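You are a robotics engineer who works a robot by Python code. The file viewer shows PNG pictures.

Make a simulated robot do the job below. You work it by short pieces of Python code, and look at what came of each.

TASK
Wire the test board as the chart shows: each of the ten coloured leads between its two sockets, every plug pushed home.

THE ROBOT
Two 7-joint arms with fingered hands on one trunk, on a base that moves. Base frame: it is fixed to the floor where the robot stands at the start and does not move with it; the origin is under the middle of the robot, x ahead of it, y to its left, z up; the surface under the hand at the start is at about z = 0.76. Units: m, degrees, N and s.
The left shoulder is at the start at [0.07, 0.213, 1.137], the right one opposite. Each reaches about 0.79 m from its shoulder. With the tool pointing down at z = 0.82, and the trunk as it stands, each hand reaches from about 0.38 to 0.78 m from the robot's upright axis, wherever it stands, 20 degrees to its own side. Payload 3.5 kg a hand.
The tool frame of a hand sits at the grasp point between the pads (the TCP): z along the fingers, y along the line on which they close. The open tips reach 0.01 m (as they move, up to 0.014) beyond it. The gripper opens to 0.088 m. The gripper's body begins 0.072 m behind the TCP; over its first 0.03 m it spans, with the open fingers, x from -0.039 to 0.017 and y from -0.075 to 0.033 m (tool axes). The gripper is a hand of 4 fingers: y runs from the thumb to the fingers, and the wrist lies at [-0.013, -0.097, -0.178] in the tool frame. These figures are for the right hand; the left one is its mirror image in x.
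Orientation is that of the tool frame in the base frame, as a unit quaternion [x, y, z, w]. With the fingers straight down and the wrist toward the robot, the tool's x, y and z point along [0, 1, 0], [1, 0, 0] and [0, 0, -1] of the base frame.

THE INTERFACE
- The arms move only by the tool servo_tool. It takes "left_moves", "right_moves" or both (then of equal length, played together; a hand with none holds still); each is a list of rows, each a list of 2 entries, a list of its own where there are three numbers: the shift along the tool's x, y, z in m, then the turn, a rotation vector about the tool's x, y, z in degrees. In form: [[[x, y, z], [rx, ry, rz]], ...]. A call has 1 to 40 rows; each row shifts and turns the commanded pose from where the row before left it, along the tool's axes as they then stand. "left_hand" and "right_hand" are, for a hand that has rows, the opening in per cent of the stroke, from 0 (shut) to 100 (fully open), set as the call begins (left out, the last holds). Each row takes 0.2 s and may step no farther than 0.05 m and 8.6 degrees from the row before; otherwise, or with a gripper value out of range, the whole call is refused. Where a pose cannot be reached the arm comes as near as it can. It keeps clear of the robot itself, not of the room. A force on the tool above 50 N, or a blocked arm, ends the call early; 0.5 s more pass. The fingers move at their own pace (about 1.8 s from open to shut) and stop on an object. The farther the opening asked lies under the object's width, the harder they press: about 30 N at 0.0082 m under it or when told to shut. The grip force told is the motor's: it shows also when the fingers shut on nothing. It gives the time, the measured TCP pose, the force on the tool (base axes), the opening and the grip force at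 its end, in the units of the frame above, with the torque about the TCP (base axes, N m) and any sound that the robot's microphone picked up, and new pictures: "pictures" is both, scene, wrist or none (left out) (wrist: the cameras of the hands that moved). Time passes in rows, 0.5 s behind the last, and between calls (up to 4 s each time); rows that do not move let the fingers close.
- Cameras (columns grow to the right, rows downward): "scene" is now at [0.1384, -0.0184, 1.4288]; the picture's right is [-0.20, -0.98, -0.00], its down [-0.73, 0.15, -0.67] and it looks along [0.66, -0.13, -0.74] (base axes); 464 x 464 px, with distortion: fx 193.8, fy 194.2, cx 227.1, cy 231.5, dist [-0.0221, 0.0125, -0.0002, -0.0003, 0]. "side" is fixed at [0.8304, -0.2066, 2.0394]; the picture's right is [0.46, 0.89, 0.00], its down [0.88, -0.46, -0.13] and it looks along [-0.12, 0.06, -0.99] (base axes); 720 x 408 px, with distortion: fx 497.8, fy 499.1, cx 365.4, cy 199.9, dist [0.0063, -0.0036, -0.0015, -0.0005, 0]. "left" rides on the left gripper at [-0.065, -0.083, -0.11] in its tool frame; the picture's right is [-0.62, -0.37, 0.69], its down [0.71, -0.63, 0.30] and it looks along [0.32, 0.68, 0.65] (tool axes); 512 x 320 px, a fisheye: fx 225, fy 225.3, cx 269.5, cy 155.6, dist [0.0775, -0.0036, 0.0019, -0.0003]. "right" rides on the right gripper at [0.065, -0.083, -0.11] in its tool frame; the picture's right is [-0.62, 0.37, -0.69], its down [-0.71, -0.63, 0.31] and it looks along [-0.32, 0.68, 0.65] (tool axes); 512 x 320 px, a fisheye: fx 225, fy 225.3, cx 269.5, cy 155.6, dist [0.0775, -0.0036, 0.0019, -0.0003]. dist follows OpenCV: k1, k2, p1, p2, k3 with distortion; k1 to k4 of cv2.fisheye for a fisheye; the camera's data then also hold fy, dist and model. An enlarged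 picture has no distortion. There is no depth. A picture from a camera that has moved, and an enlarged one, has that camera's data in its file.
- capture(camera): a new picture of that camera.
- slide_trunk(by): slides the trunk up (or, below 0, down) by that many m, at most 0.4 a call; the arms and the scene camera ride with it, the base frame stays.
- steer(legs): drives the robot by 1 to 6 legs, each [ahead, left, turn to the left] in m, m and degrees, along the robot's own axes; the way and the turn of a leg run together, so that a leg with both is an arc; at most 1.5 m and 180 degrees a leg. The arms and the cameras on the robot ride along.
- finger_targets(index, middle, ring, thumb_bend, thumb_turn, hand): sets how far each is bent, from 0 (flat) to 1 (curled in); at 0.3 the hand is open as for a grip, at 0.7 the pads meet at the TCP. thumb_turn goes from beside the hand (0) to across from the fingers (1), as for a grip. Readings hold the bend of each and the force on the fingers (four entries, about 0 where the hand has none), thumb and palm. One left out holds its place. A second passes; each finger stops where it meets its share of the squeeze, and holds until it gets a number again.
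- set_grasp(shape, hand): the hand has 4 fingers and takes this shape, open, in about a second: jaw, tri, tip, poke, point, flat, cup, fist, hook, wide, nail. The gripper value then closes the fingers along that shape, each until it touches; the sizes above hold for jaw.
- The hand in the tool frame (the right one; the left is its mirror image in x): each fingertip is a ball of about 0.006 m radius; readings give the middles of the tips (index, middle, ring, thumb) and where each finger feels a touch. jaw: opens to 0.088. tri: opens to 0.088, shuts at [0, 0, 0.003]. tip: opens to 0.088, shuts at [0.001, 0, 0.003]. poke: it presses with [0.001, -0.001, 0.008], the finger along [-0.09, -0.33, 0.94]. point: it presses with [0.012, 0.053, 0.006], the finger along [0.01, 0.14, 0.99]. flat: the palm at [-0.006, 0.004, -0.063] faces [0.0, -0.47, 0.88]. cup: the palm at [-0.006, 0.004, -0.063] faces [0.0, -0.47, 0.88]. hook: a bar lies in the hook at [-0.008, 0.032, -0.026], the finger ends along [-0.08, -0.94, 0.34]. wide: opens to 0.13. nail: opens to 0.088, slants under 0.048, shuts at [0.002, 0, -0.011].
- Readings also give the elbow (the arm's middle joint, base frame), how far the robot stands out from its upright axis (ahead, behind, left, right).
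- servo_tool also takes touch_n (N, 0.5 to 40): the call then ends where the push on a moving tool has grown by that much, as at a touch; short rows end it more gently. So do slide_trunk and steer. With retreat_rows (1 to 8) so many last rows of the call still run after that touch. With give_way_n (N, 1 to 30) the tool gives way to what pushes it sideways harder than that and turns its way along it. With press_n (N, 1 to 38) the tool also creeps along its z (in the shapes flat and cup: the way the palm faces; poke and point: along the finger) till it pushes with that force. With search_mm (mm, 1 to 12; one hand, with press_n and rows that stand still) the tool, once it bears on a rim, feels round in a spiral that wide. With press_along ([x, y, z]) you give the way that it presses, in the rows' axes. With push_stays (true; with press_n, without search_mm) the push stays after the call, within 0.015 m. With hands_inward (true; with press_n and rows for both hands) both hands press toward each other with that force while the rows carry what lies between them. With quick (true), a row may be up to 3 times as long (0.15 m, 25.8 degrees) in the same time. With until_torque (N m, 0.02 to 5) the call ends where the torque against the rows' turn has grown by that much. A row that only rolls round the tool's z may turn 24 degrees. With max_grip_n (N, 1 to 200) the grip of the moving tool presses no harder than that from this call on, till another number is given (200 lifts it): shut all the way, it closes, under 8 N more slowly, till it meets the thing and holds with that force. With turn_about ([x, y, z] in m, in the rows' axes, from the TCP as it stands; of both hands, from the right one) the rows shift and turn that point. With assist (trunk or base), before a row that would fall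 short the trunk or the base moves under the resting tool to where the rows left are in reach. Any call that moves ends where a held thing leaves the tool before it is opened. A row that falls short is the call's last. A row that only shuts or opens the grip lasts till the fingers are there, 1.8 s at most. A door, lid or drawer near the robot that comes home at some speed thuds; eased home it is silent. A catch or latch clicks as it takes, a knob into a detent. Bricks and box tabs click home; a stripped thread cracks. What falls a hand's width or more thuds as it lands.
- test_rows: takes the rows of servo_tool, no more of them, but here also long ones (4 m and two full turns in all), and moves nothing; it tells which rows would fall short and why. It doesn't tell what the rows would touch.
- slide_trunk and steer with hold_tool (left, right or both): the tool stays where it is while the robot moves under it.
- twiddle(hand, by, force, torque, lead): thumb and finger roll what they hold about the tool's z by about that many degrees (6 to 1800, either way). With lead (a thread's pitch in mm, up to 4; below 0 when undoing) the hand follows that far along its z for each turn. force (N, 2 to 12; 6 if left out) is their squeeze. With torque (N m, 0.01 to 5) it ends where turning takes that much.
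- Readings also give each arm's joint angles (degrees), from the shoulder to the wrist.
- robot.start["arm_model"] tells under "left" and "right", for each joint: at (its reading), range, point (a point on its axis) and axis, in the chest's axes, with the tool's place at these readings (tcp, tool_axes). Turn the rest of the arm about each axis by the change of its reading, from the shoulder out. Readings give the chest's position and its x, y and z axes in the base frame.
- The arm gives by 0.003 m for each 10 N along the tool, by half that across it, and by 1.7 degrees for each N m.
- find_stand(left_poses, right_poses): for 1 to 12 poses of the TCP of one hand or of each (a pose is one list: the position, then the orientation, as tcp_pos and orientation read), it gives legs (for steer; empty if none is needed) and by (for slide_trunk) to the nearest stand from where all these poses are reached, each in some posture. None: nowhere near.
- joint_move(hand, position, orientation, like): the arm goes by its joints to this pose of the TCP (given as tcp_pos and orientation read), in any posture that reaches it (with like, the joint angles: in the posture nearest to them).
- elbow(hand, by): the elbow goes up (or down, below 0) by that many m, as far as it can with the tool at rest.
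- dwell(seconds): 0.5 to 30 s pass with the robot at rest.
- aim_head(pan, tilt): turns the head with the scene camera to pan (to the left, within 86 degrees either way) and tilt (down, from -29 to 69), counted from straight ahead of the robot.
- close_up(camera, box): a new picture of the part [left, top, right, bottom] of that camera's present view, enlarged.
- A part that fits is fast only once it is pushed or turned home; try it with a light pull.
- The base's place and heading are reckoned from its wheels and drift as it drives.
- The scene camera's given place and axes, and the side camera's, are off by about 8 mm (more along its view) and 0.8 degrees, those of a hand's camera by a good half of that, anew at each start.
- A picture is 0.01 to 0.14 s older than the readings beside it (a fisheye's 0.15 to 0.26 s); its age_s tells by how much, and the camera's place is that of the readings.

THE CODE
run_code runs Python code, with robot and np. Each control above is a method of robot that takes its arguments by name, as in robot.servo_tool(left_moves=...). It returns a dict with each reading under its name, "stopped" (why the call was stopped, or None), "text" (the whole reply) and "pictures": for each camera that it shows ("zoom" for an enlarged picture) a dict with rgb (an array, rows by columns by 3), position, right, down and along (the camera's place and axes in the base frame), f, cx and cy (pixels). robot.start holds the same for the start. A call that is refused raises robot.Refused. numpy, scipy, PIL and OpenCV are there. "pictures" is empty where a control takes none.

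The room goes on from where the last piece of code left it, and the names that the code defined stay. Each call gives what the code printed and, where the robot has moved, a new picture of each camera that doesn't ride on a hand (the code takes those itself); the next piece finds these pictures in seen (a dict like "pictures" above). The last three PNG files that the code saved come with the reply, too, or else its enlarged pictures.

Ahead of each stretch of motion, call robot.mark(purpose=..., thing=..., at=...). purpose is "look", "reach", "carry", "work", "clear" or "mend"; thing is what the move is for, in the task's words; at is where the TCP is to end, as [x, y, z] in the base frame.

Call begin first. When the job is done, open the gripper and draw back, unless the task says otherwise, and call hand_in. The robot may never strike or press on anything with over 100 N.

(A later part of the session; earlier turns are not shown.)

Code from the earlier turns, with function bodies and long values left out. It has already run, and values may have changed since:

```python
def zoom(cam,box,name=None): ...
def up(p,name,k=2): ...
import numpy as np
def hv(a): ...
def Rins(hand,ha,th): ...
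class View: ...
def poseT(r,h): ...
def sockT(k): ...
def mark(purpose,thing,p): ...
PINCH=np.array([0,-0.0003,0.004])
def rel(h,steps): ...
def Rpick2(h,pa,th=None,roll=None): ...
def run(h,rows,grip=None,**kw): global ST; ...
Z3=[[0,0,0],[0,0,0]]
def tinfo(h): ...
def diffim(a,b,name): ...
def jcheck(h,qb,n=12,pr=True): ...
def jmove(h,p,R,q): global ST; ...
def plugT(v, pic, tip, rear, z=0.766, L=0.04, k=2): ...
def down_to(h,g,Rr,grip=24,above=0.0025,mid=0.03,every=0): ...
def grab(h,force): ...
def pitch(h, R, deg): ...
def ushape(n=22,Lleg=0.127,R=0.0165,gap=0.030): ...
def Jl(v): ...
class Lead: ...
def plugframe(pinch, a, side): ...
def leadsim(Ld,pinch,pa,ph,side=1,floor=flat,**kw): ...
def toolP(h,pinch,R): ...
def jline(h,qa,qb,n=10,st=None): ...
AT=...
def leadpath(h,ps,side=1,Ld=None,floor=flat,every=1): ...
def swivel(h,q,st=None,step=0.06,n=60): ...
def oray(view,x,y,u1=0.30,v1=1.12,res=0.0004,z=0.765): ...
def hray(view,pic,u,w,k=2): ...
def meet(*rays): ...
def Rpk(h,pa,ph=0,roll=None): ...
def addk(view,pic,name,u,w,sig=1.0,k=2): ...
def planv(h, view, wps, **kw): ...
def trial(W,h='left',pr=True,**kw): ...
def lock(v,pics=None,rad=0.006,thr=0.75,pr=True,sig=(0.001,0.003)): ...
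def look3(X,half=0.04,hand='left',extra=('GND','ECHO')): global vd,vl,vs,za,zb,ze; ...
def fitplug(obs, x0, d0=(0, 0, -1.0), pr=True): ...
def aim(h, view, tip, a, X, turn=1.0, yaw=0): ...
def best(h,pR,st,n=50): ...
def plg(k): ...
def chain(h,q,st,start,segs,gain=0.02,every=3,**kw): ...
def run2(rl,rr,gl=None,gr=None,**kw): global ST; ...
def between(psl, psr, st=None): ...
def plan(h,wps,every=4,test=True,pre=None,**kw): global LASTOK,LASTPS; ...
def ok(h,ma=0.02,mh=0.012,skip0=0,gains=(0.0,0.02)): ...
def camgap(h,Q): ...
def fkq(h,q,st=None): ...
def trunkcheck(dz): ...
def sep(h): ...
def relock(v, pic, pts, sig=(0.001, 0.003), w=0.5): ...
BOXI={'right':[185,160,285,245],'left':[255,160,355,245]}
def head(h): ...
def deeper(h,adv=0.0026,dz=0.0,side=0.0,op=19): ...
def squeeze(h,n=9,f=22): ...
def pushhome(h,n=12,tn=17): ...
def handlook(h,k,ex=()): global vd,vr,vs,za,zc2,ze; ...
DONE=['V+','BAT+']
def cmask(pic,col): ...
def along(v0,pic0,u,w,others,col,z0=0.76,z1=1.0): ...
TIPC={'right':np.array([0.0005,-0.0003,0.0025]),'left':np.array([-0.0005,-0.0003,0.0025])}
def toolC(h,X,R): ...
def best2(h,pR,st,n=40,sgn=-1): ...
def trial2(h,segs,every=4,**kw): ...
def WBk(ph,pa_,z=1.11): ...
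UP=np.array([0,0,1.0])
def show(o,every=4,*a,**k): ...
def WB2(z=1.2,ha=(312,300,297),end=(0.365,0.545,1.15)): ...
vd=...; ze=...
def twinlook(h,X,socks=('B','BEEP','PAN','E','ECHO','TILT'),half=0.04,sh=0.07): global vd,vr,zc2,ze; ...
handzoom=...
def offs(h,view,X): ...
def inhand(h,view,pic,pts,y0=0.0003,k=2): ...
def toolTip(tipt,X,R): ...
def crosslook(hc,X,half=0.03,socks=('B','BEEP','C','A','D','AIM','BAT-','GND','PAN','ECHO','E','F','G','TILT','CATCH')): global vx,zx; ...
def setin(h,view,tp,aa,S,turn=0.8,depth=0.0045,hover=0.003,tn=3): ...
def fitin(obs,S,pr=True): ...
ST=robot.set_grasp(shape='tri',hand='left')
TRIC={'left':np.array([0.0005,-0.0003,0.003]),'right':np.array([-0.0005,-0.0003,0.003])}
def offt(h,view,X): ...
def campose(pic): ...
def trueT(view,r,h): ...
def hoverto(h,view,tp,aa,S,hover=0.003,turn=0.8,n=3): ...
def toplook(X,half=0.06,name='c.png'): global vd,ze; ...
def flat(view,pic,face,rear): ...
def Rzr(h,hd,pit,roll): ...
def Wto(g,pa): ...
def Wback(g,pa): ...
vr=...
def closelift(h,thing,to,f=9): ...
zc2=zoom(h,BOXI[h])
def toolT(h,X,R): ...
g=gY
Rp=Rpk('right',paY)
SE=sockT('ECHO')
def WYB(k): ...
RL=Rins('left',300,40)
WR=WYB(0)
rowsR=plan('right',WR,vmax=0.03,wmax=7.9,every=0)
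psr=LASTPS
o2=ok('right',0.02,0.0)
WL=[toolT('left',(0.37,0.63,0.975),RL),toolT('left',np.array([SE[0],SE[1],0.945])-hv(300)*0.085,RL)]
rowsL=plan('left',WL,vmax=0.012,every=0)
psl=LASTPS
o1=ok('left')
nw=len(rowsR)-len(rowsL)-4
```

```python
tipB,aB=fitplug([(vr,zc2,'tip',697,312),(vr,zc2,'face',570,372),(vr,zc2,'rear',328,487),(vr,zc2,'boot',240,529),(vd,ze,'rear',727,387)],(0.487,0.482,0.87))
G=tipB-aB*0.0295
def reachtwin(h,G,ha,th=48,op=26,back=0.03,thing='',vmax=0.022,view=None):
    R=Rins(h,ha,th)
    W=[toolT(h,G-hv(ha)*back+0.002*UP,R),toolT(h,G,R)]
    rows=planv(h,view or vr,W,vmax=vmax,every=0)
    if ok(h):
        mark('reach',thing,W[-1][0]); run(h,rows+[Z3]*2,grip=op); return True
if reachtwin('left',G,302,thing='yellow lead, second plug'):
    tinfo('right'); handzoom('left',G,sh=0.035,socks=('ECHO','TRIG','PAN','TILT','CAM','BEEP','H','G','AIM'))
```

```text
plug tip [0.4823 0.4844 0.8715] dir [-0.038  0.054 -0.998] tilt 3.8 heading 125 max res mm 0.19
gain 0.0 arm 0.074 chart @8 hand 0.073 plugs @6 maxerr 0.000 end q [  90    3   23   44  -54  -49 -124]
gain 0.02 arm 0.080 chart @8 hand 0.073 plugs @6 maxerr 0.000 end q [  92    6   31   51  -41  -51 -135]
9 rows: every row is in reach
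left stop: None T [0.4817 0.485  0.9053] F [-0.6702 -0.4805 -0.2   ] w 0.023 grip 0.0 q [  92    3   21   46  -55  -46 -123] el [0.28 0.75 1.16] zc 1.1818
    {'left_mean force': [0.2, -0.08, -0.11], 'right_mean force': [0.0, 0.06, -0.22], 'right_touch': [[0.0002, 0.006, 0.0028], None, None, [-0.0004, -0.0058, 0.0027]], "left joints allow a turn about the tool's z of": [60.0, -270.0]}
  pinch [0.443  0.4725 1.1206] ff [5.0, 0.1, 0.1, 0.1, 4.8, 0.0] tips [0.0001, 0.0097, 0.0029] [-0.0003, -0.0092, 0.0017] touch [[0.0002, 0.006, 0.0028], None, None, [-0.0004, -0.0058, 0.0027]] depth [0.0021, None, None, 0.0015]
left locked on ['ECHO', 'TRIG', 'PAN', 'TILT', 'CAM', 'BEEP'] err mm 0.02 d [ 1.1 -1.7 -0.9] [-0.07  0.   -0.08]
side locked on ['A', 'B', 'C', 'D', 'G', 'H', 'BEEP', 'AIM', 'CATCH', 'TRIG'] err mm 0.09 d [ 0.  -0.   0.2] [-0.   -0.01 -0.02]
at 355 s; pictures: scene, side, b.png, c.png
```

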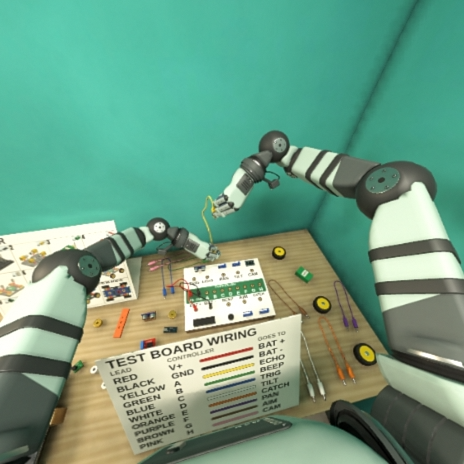

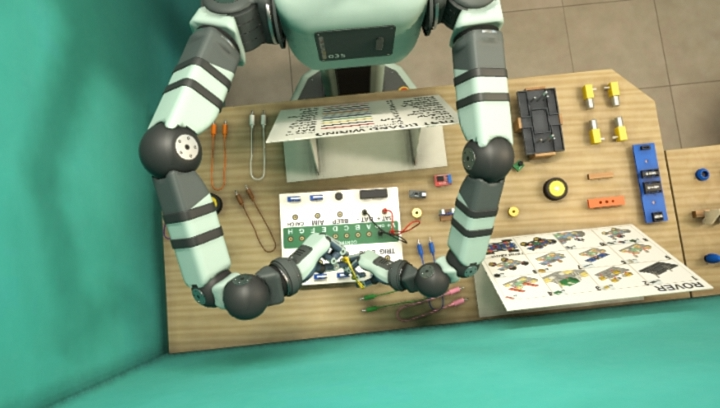

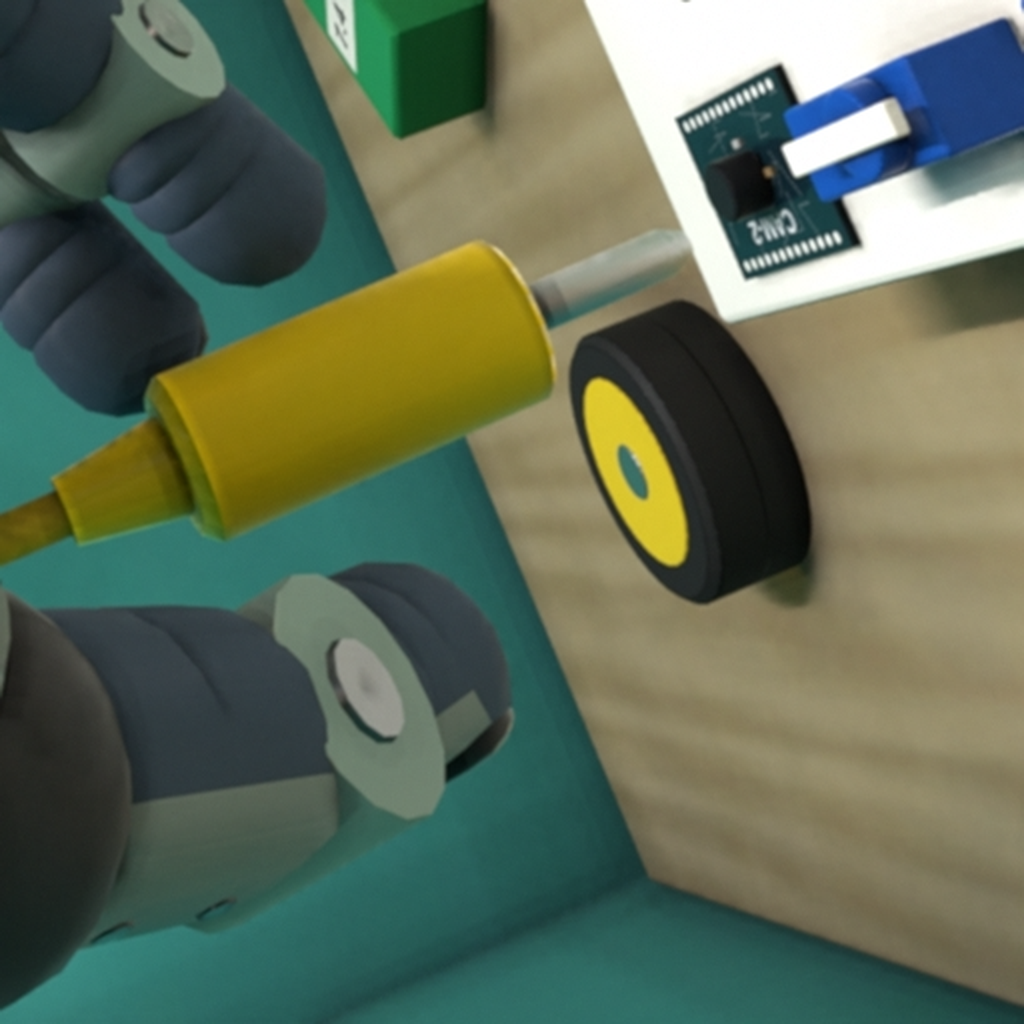

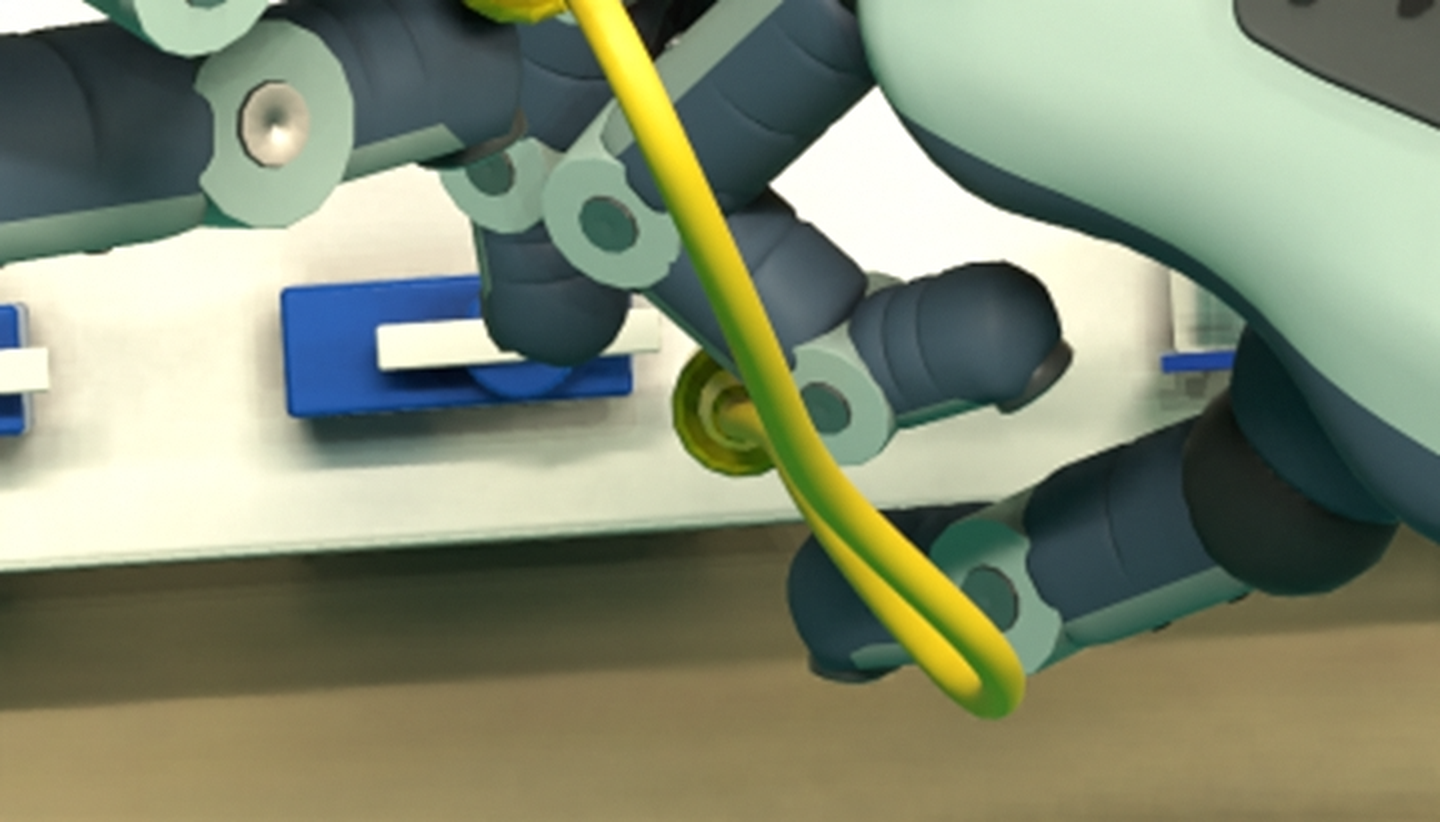

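```python
import inspect, datetime
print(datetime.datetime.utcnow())
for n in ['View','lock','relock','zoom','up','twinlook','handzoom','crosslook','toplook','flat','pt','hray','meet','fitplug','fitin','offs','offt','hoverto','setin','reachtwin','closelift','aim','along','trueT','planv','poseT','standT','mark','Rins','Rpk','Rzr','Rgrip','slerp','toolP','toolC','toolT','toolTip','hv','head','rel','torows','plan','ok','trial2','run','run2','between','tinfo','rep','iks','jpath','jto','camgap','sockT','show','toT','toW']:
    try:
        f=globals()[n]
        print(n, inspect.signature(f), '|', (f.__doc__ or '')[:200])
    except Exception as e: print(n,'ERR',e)
print(TIPC,TRIC,AT,PINCH,DONE)
print(ST.keys())
print(poseT('left'),poseT('right'))
```

```text
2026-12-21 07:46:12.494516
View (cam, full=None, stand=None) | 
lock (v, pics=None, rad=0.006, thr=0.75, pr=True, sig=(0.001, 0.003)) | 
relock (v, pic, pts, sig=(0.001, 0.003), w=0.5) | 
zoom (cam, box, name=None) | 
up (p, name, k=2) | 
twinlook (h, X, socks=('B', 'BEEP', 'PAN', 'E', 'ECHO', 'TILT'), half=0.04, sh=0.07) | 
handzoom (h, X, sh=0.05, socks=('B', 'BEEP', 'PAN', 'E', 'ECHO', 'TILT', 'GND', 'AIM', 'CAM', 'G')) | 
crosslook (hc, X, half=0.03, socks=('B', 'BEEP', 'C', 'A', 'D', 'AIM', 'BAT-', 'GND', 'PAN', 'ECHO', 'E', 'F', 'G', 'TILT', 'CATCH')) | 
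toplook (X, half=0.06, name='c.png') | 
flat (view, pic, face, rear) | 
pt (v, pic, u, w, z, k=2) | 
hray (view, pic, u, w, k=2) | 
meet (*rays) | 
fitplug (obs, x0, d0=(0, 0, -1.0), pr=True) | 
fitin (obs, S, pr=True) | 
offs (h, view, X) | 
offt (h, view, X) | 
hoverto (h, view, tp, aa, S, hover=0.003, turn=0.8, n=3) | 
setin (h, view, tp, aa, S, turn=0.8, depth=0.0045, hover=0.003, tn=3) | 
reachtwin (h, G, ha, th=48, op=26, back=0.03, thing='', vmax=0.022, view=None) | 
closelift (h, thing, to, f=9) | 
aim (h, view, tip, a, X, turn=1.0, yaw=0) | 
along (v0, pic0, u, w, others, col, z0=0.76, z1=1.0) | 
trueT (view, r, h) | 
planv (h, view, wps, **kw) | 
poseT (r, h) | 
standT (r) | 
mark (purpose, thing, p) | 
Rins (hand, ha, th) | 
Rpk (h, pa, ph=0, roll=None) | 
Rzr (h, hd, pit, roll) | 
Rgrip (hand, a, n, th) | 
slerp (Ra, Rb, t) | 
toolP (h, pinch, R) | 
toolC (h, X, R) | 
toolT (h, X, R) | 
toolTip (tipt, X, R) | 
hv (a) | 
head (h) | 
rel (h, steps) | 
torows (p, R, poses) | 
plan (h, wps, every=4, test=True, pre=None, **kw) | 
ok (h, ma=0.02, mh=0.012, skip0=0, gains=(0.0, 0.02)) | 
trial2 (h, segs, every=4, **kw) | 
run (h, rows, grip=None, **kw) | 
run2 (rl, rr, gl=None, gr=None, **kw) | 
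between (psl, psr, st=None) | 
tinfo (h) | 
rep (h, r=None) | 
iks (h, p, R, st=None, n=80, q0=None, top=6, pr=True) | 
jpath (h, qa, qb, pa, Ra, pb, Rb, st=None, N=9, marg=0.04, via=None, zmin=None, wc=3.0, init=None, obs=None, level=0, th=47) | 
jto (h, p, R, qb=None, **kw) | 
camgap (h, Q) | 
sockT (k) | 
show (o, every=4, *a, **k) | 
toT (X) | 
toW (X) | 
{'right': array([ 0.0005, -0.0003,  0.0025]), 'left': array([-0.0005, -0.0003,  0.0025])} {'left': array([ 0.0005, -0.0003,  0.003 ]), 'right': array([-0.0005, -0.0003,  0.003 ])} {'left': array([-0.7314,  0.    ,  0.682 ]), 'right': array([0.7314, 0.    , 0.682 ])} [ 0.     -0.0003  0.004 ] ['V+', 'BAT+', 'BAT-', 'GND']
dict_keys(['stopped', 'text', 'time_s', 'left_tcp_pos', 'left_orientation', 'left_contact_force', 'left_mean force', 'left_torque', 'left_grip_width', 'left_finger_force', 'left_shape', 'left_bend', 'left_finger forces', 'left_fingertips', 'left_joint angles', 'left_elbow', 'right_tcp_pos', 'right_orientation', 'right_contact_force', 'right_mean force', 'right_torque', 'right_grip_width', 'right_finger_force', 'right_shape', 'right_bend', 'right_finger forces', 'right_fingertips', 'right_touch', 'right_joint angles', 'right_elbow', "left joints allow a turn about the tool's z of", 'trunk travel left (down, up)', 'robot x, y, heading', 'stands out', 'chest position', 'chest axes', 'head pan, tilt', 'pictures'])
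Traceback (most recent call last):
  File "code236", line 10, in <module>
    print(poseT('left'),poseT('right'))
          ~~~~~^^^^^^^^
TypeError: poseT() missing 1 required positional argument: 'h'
at 355 s; pictures: none, as the robot has not moved
```

```python
import dis
def decomp(f):
    # crude expression decompiler for reminder
    out=[];st=[]
    def pop():
        return st.pop() if st else '?'
    for i in dis.get_instructions(f):
        o=i.opname;a=i.argval
        try:
            if o in('RESUME','NOP','PRECALL','PUSH_NULL','COPY_FREE_VARS','MAKE_CELL','CACHE','TO_BOOL','END_FOR','NOT_TAKEN','POP_ITER','EXTENDED_ARG'): continue
            if o.startswith('LOAD_FAST') and isinstance(a,tuple): st+=list(a)
            elif o in('LOAD_GLOBAL','LOAD_DEREF','LOAD_NAME','LOAD_CLOSURE') or o.startswith('LOAD_FAST'): st.append(str(a))
            elif o in('LOAD_CONST','LOAD_SMALL_INT'): st.append(repr(a) if not hasattr(a,'co_code') else '<code>')
            elif o in('LOAD_ATTR','LOAD_METHOD'): st.append(pop()+'.'+a)
            elif o=='STORE_FAST_STORE_FAST': out.append(f'{a[0]}={pop()}');out.append(f'{a[1]}={pop()}')
            elif o=='STORE_FAST_LOAD_FAST': out.append(f'{a[0]}={pop()}');st.append(a[1])
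            elif o in('STORE_FAST','STORE_GLOBAL','STORE_DEREF'): out.append(f'{a}={pop()}')
            elif o=='BINARY_OP': b=pop();c=pop();st.append(f'{c}[{b}]' if i.argrepr=='[]' else f'({c}{i.argrepr}{b})')
            elif o=='BINARY_SUBSCR': b=pop();c=pop();st.append(f'{c}[{b}]')
            elif o=='BINARY_SLICE': e=pop();b=pop();c=pop();st.append(f'{c}[{b}:{e}]')
            elif o=='STORE_SUBSCR': b=pop();c=pop();v=pop();out.append(f'{c}[{b}]={v}')
            elif o in('COMPARE_OP',): b=pop();c=pop();st.append(f'({c}{i.argrepr}{b})')
            elif o=='IS_OP': b=pop();c=pop();st.append(f'({c} is{" not" if a else ""} {b})')
            elif o=='CONTAINS_OP': b=pop();c=pop();st.append(f'({c}{" not" if a else ""} in {b})')
            elif o=='UNARY_NEGATIVE': st.append('-'+pop())
            elif o in('BUILD_LIST','BUILD_TUPLE','BUILD_SLICE','BUILD_STRING'): x=[pop() for _ in range(a)][::-1];st.append('['+','.join(x)+']')
            elif o=='LIST_EXTEND': b=pop();st.append(pop()+'+'+b)
            elif o=='LIST_APPEND': out.append('  append '+pop())
            elif o=='CALL': x=[pop() for _ in range(a)][::-1];st.append(pop()+'('+','.join(x)+')')
            elif o=='CALL_KW': k=pop();x=[pop() for _ in range(a)][::-1];st.append(pop()+'('+','.join(x)+' kw'+k+')')
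            elif o=='UNPACK_SEQUENCE': v=pop();st+=[f'{v}#{j}' for j in range(a)][::-1]
            elif o=='POP_TOP': out.append(pop())
            elif o=='RETURN_VALUE': out.append('return '+pop())
            elif o=='RETURN_CONST': out.append('return '+repr(a))
            elif o.startswith('POP_JUMP'): out.append(f'{o[9:]} {pop()} ->{a}')
            elif o=='GET_ITER': pass
            elif o=='FOR_ITER': v=st[-1] if st else '?';st.append('each('+v+')')
            elif o=='COPY': st.append(st[-a])
            elif o=='SWAP': st[-1],st[-a]=st[-a],st[-1]
            else: out.append(f'<{o} {i.argrepr}>')
        except Exception as e: out.append(f'<{o}>')
    return '; '.join(out)
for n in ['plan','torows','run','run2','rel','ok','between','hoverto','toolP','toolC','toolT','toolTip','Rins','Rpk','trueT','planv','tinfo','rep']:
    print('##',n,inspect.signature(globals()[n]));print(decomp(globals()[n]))
```

```text
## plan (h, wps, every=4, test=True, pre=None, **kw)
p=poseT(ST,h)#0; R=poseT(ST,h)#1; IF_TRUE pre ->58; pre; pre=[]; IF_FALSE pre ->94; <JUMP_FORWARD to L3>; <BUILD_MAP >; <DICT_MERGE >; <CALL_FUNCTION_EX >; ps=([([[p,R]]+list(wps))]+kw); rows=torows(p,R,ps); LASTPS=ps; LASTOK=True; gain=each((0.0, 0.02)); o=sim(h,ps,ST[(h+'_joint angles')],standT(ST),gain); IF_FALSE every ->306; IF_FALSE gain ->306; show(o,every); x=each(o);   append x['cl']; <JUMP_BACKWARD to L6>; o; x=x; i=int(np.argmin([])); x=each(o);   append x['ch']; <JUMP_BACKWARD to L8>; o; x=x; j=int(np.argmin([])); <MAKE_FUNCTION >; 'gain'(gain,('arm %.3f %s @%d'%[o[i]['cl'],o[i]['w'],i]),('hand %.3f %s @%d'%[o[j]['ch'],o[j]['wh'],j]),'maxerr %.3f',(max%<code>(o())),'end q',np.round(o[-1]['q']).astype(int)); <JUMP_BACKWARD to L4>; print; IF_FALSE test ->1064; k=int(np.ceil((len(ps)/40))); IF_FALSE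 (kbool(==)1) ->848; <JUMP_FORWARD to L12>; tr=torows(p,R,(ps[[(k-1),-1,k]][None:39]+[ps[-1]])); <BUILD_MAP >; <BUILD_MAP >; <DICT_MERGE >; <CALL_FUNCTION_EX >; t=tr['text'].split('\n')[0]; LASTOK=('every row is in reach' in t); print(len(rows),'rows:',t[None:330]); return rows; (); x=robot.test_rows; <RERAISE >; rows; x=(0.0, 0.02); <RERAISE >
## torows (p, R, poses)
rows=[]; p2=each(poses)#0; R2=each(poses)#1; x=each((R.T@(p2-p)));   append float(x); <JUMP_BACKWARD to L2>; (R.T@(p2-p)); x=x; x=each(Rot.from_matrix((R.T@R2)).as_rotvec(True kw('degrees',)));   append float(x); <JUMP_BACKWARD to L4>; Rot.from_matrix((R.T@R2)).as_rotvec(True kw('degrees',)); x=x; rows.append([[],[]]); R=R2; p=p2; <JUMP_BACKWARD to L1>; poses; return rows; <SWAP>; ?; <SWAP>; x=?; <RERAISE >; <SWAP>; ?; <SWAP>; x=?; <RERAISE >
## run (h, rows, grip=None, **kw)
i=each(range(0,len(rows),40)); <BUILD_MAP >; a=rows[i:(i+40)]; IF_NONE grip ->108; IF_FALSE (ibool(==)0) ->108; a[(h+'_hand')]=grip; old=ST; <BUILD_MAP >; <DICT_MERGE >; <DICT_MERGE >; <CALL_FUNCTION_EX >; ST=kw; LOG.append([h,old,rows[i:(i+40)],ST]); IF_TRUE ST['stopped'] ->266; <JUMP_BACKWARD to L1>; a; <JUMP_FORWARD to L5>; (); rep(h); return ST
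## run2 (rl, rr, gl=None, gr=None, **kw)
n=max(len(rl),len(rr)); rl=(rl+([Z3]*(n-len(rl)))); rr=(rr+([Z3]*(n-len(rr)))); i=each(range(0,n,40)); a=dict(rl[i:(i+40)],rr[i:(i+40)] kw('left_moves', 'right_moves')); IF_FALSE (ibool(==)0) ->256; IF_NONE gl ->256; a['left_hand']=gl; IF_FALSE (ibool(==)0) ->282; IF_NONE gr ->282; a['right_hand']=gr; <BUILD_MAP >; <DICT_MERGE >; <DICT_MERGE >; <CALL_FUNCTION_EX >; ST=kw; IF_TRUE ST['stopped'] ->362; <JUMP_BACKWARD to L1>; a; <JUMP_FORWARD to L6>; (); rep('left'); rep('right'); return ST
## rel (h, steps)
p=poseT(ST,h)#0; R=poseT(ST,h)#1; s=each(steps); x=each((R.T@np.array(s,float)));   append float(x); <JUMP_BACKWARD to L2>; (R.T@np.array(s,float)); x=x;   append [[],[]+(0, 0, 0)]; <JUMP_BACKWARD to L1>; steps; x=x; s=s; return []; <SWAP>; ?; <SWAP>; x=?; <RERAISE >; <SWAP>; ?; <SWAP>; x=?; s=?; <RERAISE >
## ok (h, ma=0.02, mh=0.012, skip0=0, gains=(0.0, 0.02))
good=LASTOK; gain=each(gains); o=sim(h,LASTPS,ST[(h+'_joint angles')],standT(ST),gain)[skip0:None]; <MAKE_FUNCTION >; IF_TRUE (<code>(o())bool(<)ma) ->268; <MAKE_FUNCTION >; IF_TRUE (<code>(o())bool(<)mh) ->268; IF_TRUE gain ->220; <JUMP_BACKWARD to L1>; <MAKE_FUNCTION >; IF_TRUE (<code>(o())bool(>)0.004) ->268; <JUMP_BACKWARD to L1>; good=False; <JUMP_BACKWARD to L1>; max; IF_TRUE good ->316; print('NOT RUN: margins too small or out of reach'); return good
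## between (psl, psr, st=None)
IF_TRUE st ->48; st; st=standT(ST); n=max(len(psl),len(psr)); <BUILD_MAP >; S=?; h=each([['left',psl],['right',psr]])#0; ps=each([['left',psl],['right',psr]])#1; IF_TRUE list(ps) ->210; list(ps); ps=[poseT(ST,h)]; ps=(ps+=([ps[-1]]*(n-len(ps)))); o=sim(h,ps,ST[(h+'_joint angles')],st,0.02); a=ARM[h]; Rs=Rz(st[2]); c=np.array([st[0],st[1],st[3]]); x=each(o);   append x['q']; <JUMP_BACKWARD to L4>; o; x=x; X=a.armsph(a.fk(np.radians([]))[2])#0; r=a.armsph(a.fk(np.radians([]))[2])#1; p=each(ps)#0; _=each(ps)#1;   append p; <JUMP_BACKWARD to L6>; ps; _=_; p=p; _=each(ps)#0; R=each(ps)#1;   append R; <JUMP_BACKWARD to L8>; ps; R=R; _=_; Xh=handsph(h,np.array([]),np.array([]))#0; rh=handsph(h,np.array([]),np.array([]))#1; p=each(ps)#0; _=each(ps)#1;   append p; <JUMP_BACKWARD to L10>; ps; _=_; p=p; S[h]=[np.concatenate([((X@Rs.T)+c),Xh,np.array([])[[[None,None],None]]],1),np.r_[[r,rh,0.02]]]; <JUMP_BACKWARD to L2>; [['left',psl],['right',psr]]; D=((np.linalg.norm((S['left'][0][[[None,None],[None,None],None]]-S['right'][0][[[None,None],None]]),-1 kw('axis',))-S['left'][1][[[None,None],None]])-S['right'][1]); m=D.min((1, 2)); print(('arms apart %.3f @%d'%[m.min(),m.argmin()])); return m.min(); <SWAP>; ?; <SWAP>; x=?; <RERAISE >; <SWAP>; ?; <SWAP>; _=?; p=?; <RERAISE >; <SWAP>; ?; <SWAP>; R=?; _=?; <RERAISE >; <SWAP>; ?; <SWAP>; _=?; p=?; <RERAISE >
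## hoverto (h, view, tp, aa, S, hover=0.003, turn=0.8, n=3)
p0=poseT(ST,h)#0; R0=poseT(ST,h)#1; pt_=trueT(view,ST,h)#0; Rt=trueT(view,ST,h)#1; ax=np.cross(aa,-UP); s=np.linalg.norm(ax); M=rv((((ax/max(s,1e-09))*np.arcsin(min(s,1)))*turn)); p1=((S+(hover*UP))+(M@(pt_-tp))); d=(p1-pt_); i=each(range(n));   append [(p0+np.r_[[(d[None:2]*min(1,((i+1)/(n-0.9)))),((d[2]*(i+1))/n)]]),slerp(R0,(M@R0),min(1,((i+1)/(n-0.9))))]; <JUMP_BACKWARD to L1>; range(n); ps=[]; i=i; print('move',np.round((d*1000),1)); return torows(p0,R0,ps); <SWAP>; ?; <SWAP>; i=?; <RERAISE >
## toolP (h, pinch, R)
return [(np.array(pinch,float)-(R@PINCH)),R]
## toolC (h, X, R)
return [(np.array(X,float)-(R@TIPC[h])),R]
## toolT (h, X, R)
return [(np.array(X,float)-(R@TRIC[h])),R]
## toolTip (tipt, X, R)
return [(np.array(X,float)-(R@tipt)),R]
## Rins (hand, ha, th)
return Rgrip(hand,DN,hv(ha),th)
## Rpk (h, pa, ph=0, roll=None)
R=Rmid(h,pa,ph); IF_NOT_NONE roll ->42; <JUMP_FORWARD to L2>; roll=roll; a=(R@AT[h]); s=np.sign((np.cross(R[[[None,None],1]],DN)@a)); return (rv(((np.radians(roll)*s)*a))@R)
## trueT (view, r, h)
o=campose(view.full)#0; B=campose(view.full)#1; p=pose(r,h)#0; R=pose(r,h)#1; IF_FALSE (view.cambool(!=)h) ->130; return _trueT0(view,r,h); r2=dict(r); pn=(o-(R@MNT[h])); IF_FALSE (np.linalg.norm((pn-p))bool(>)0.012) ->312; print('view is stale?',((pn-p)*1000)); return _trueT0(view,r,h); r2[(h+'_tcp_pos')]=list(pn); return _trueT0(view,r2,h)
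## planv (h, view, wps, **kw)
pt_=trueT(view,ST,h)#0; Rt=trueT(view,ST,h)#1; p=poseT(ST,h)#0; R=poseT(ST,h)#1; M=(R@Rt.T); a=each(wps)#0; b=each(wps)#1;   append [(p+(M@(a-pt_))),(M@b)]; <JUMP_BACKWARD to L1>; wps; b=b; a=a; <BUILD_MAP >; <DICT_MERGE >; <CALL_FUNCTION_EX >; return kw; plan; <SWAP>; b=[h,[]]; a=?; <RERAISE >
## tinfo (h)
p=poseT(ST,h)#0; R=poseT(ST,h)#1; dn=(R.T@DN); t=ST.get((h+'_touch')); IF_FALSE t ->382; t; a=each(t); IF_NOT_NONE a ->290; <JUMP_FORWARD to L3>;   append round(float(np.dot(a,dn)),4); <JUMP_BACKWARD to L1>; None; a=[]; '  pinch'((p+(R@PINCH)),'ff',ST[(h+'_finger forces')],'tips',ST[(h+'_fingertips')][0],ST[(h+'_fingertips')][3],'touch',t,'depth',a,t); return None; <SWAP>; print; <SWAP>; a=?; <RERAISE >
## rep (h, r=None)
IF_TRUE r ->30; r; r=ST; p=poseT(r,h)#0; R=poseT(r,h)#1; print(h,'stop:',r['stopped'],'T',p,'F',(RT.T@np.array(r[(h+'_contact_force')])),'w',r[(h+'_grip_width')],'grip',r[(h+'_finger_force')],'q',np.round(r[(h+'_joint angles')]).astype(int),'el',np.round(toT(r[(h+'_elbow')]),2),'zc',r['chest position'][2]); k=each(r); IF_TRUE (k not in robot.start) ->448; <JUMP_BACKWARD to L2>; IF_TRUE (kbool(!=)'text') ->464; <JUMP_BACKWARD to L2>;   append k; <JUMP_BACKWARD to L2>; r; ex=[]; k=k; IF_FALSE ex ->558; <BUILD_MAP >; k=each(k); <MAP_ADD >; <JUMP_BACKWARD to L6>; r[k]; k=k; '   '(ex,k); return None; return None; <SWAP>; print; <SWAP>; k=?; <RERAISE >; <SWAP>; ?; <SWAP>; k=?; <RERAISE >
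at 355 s; pictures: none, as the robot has not moved
```

```python
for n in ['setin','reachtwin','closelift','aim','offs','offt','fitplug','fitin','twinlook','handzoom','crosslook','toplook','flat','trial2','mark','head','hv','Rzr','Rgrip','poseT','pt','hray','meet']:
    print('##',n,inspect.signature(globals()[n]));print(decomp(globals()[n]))
```

```text
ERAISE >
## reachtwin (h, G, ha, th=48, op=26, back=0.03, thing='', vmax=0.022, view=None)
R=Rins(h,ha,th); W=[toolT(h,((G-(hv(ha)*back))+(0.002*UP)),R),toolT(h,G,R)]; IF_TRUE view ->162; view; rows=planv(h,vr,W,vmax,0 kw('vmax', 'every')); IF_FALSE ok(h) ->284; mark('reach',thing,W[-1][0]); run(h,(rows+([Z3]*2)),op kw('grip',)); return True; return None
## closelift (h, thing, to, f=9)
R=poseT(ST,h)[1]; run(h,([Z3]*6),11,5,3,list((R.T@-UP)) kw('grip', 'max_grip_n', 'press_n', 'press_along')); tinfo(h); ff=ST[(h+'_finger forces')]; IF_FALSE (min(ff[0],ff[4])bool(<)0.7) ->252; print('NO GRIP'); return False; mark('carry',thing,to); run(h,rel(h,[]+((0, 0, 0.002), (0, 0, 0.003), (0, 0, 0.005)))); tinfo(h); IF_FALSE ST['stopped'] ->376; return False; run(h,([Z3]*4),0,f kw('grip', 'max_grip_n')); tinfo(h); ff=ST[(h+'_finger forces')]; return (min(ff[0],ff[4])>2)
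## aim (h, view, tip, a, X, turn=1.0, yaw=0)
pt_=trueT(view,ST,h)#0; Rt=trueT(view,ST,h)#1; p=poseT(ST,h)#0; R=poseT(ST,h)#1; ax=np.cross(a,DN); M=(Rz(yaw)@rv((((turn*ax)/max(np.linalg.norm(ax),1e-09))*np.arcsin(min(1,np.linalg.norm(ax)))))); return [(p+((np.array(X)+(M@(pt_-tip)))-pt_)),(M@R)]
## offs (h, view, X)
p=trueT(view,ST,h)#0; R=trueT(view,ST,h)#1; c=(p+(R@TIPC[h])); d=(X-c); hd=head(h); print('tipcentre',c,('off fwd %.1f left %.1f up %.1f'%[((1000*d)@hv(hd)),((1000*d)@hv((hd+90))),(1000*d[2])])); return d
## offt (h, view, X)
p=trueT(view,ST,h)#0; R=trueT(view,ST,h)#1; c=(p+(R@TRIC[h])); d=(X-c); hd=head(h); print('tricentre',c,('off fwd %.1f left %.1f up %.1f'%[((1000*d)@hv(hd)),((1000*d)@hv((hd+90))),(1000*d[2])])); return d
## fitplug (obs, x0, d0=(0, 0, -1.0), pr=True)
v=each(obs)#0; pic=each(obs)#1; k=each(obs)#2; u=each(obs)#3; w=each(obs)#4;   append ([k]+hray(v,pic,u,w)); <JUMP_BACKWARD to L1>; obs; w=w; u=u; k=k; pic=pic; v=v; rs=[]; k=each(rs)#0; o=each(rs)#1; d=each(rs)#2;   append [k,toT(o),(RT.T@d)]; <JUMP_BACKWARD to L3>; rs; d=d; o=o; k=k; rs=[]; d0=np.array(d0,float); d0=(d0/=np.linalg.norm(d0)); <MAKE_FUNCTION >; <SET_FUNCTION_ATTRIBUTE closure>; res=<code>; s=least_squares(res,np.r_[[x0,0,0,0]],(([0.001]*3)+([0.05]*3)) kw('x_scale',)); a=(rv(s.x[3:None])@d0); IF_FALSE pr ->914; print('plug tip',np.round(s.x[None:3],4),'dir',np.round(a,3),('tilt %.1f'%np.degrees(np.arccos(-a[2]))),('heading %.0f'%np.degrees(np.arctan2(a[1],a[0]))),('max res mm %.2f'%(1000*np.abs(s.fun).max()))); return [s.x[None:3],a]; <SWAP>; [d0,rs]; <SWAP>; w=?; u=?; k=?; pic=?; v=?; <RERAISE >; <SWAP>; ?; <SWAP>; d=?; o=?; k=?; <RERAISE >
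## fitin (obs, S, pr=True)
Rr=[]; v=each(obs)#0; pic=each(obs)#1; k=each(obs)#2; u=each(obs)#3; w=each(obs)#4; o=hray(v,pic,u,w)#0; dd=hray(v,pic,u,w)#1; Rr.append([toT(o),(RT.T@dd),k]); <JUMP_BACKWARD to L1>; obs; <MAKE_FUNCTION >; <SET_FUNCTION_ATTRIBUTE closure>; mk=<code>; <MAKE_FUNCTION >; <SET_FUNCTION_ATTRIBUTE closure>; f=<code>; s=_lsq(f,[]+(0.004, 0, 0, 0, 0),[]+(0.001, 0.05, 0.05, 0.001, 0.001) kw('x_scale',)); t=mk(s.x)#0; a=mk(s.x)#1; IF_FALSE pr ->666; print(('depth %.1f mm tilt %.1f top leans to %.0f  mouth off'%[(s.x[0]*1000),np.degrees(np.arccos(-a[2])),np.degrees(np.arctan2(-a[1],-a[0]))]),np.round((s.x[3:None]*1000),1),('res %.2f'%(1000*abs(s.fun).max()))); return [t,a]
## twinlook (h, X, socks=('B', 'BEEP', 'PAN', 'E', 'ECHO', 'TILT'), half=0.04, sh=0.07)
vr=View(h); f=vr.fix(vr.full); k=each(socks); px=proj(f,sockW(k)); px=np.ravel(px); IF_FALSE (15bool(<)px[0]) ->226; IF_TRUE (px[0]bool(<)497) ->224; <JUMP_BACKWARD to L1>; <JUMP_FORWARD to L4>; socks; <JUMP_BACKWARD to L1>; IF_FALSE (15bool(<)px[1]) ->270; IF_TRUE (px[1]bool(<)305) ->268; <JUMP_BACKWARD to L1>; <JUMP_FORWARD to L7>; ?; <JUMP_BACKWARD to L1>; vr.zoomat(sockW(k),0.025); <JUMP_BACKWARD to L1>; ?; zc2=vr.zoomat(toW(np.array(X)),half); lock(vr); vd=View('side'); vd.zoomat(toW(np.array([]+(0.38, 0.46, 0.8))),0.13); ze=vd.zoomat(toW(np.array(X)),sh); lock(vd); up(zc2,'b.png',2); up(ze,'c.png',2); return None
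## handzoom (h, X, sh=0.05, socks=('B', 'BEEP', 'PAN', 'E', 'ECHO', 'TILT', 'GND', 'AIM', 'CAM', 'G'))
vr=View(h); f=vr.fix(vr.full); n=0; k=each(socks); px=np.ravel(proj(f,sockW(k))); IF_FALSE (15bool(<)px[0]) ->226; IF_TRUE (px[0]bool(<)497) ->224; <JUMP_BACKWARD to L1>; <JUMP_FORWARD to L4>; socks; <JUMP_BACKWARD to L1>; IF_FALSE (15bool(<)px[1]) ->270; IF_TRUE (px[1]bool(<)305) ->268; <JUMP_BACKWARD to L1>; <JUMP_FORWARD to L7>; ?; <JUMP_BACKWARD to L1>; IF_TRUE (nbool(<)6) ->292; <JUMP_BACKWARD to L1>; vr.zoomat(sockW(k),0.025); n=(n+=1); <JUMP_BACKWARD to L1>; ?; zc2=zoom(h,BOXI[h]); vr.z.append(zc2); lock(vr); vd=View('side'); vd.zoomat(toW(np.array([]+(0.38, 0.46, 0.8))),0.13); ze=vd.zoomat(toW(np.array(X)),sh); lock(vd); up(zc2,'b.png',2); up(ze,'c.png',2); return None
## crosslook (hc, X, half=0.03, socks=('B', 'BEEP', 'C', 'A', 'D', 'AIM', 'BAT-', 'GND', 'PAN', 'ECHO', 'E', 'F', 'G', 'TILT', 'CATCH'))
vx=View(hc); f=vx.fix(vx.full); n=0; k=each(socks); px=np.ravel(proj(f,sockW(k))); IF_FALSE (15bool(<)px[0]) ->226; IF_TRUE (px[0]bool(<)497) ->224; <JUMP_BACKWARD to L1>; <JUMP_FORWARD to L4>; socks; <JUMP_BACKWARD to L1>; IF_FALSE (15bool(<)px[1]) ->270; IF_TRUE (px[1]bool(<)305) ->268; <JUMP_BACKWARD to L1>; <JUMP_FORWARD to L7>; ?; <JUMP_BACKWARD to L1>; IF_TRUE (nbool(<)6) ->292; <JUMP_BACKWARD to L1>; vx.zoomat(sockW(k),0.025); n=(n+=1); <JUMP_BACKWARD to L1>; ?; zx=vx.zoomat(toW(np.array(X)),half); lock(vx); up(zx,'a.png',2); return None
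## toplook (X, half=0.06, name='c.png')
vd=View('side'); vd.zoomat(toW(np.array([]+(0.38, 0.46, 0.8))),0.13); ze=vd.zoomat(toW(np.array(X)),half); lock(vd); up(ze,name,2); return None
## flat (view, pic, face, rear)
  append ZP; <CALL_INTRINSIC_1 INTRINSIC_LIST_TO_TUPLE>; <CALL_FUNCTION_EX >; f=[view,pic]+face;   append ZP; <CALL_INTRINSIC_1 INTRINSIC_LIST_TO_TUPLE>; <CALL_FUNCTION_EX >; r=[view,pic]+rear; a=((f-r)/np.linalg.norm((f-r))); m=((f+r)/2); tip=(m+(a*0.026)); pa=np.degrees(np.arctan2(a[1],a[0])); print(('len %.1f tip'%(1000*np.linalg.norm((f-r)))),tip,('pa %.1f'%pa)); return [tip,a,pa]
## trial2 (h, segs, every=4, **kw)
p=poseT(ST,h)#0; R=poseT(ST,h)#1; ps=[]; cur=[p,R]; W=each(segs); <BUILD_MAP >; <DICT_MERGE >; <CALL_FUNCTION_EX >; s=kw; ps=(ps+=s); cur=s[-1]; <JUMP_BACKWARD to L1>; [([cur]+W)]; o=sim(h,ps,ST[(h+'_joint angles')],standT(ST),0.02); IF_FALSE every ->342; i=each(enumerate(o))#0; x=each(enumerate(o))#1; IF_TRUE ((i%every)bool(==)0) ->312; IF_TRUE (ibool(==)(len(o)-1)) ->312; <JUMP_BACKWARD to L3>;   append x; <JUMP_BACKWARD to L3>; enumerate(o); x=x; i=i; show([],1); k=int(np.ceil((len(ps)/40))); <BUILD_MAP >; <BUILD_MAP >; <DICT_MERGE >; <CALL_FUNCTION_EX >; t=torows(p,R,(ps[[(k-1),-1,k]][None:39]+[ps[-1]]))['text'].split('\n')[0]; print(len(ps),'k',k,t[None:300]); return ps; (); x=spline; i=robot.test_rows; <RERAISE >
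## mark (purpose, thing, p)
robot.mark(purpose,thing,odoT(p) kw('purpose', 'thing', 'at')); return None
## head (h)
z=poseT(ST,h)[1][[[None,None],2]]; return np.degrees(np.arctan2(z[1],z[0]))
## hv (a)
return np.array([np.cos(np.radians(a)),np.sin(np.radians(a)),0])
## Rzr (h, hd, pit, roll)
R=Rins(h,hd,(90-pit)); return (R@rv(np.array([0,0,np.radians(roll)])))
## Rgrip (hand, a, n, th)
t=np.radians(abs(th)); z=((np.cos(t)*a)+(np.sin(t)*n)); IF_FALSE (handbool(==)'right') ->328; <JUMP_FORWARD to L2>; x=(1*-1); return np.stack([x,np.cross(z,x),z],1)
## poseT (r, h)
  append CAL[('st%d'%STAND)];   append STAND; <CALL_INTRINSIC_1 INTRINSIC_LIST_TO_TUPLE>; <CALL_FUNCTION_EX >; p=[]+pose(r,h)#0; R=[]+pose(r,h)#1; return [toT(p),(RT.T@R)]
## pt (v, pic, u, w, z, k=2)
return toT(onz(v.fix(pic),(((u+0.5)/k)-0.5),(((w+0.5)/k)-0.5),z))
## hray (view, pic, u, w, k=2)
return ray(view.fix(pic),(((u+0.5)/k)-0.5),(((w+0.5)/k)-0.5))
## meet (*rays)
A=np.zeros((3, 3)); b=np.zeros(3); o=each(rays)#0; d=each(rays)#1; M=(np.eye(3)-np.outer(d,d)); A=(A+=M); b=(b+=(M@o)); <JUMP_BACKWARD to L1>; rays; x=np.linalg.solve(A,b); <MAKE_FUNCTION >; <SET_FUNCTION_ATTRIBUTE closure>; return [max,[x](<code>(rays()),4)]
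at 355 s; pictures: none, as the robot has not moved
```

```python
mark('reach','yellow lead, second plug',poseT(ST,'left')[0])
run('left',[Z3]*5,grip=0,max_grip_n=10)
tinfo('left'); tinfo('right')
handzoom('left',(0.4823,0.4844,0.895),0.04)
SA=sockT('A')
print(SA,SE)
```

```text
left stop: None T [0.4817 0.4851 0.9051] F [-0.2615 -0.4262  0.    ] w 0.0028 grip 9.2 q [  92    3   21   46  -55  -46 -123] el [0.28 0.75 1.16] zc 1.1818
    {'left_mean force': [0.09, -0.04, 0.0], 'left_touch': [[-0.0068, 0.0046, 0.0036], [0.0041, 0.0055, 0.0015], None, [-0.0011, -0.0061, 0.0012]], 'right_mean force': [-0.08, 0.03, -0.27], 'right_touch': [[0.0001, 0.0077, 0.0038], None, None, [-0.0001, -0.0035, 0.0027]], "left joints allow a turn about the tool's z of": [60.0, -270.0]}
  pinch [0.4836 0.4827 0.9024] ff [6.5, 4.8, 0.0, 0.0, 10.9, 0.1] tips [-0.0082, 0.008, 0.0036] [0.0, -0.0094, 0.0035] touch [[-0.0068, 0.0046, 0.0036], [0.0041, 0.0055, 0.0015], None, [-0.0011, -0.0061, 0.0012]] depth [0.0075, -0.0021, None, 0.0016]
  pinch [0.4428 0.4726 1.1206] ff [5.0, 0.0, 0.0, 0.0, 4.9, 0.1] tips [0.0001, 0.0097, 0.0029] [0.0009, -0.009, 0.0015] touch [[0.0001, 0.0077, 0.0038], None, None, [-0.0001, -0.0035, 0.0027]] depth [0.0027, None, None, 0.0018]
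left locked on ['B', 'C', 'BEEP', 'PAN', 'D', 'E', 'F', 'G', 'ECHO', 'TILT', 'CAM'] err mm 0.02 d [ 0.8 -1.7  0.1] [-0.11  0.01 -0.11]
side locked on ['A', 'B', 'C', 'D', 'G', 'H', 'BEEP', 'AIM', 'CATCH', 'TRIG'] err mm 0.09 d [ 0.  -0.   0.2] [-0.   -0.01 -0.02]
[0.3823 0.529  0.7975] [0.444  0.5188 0.7975]
at 357 s; pictures: scene, side, b.png, c.png
```

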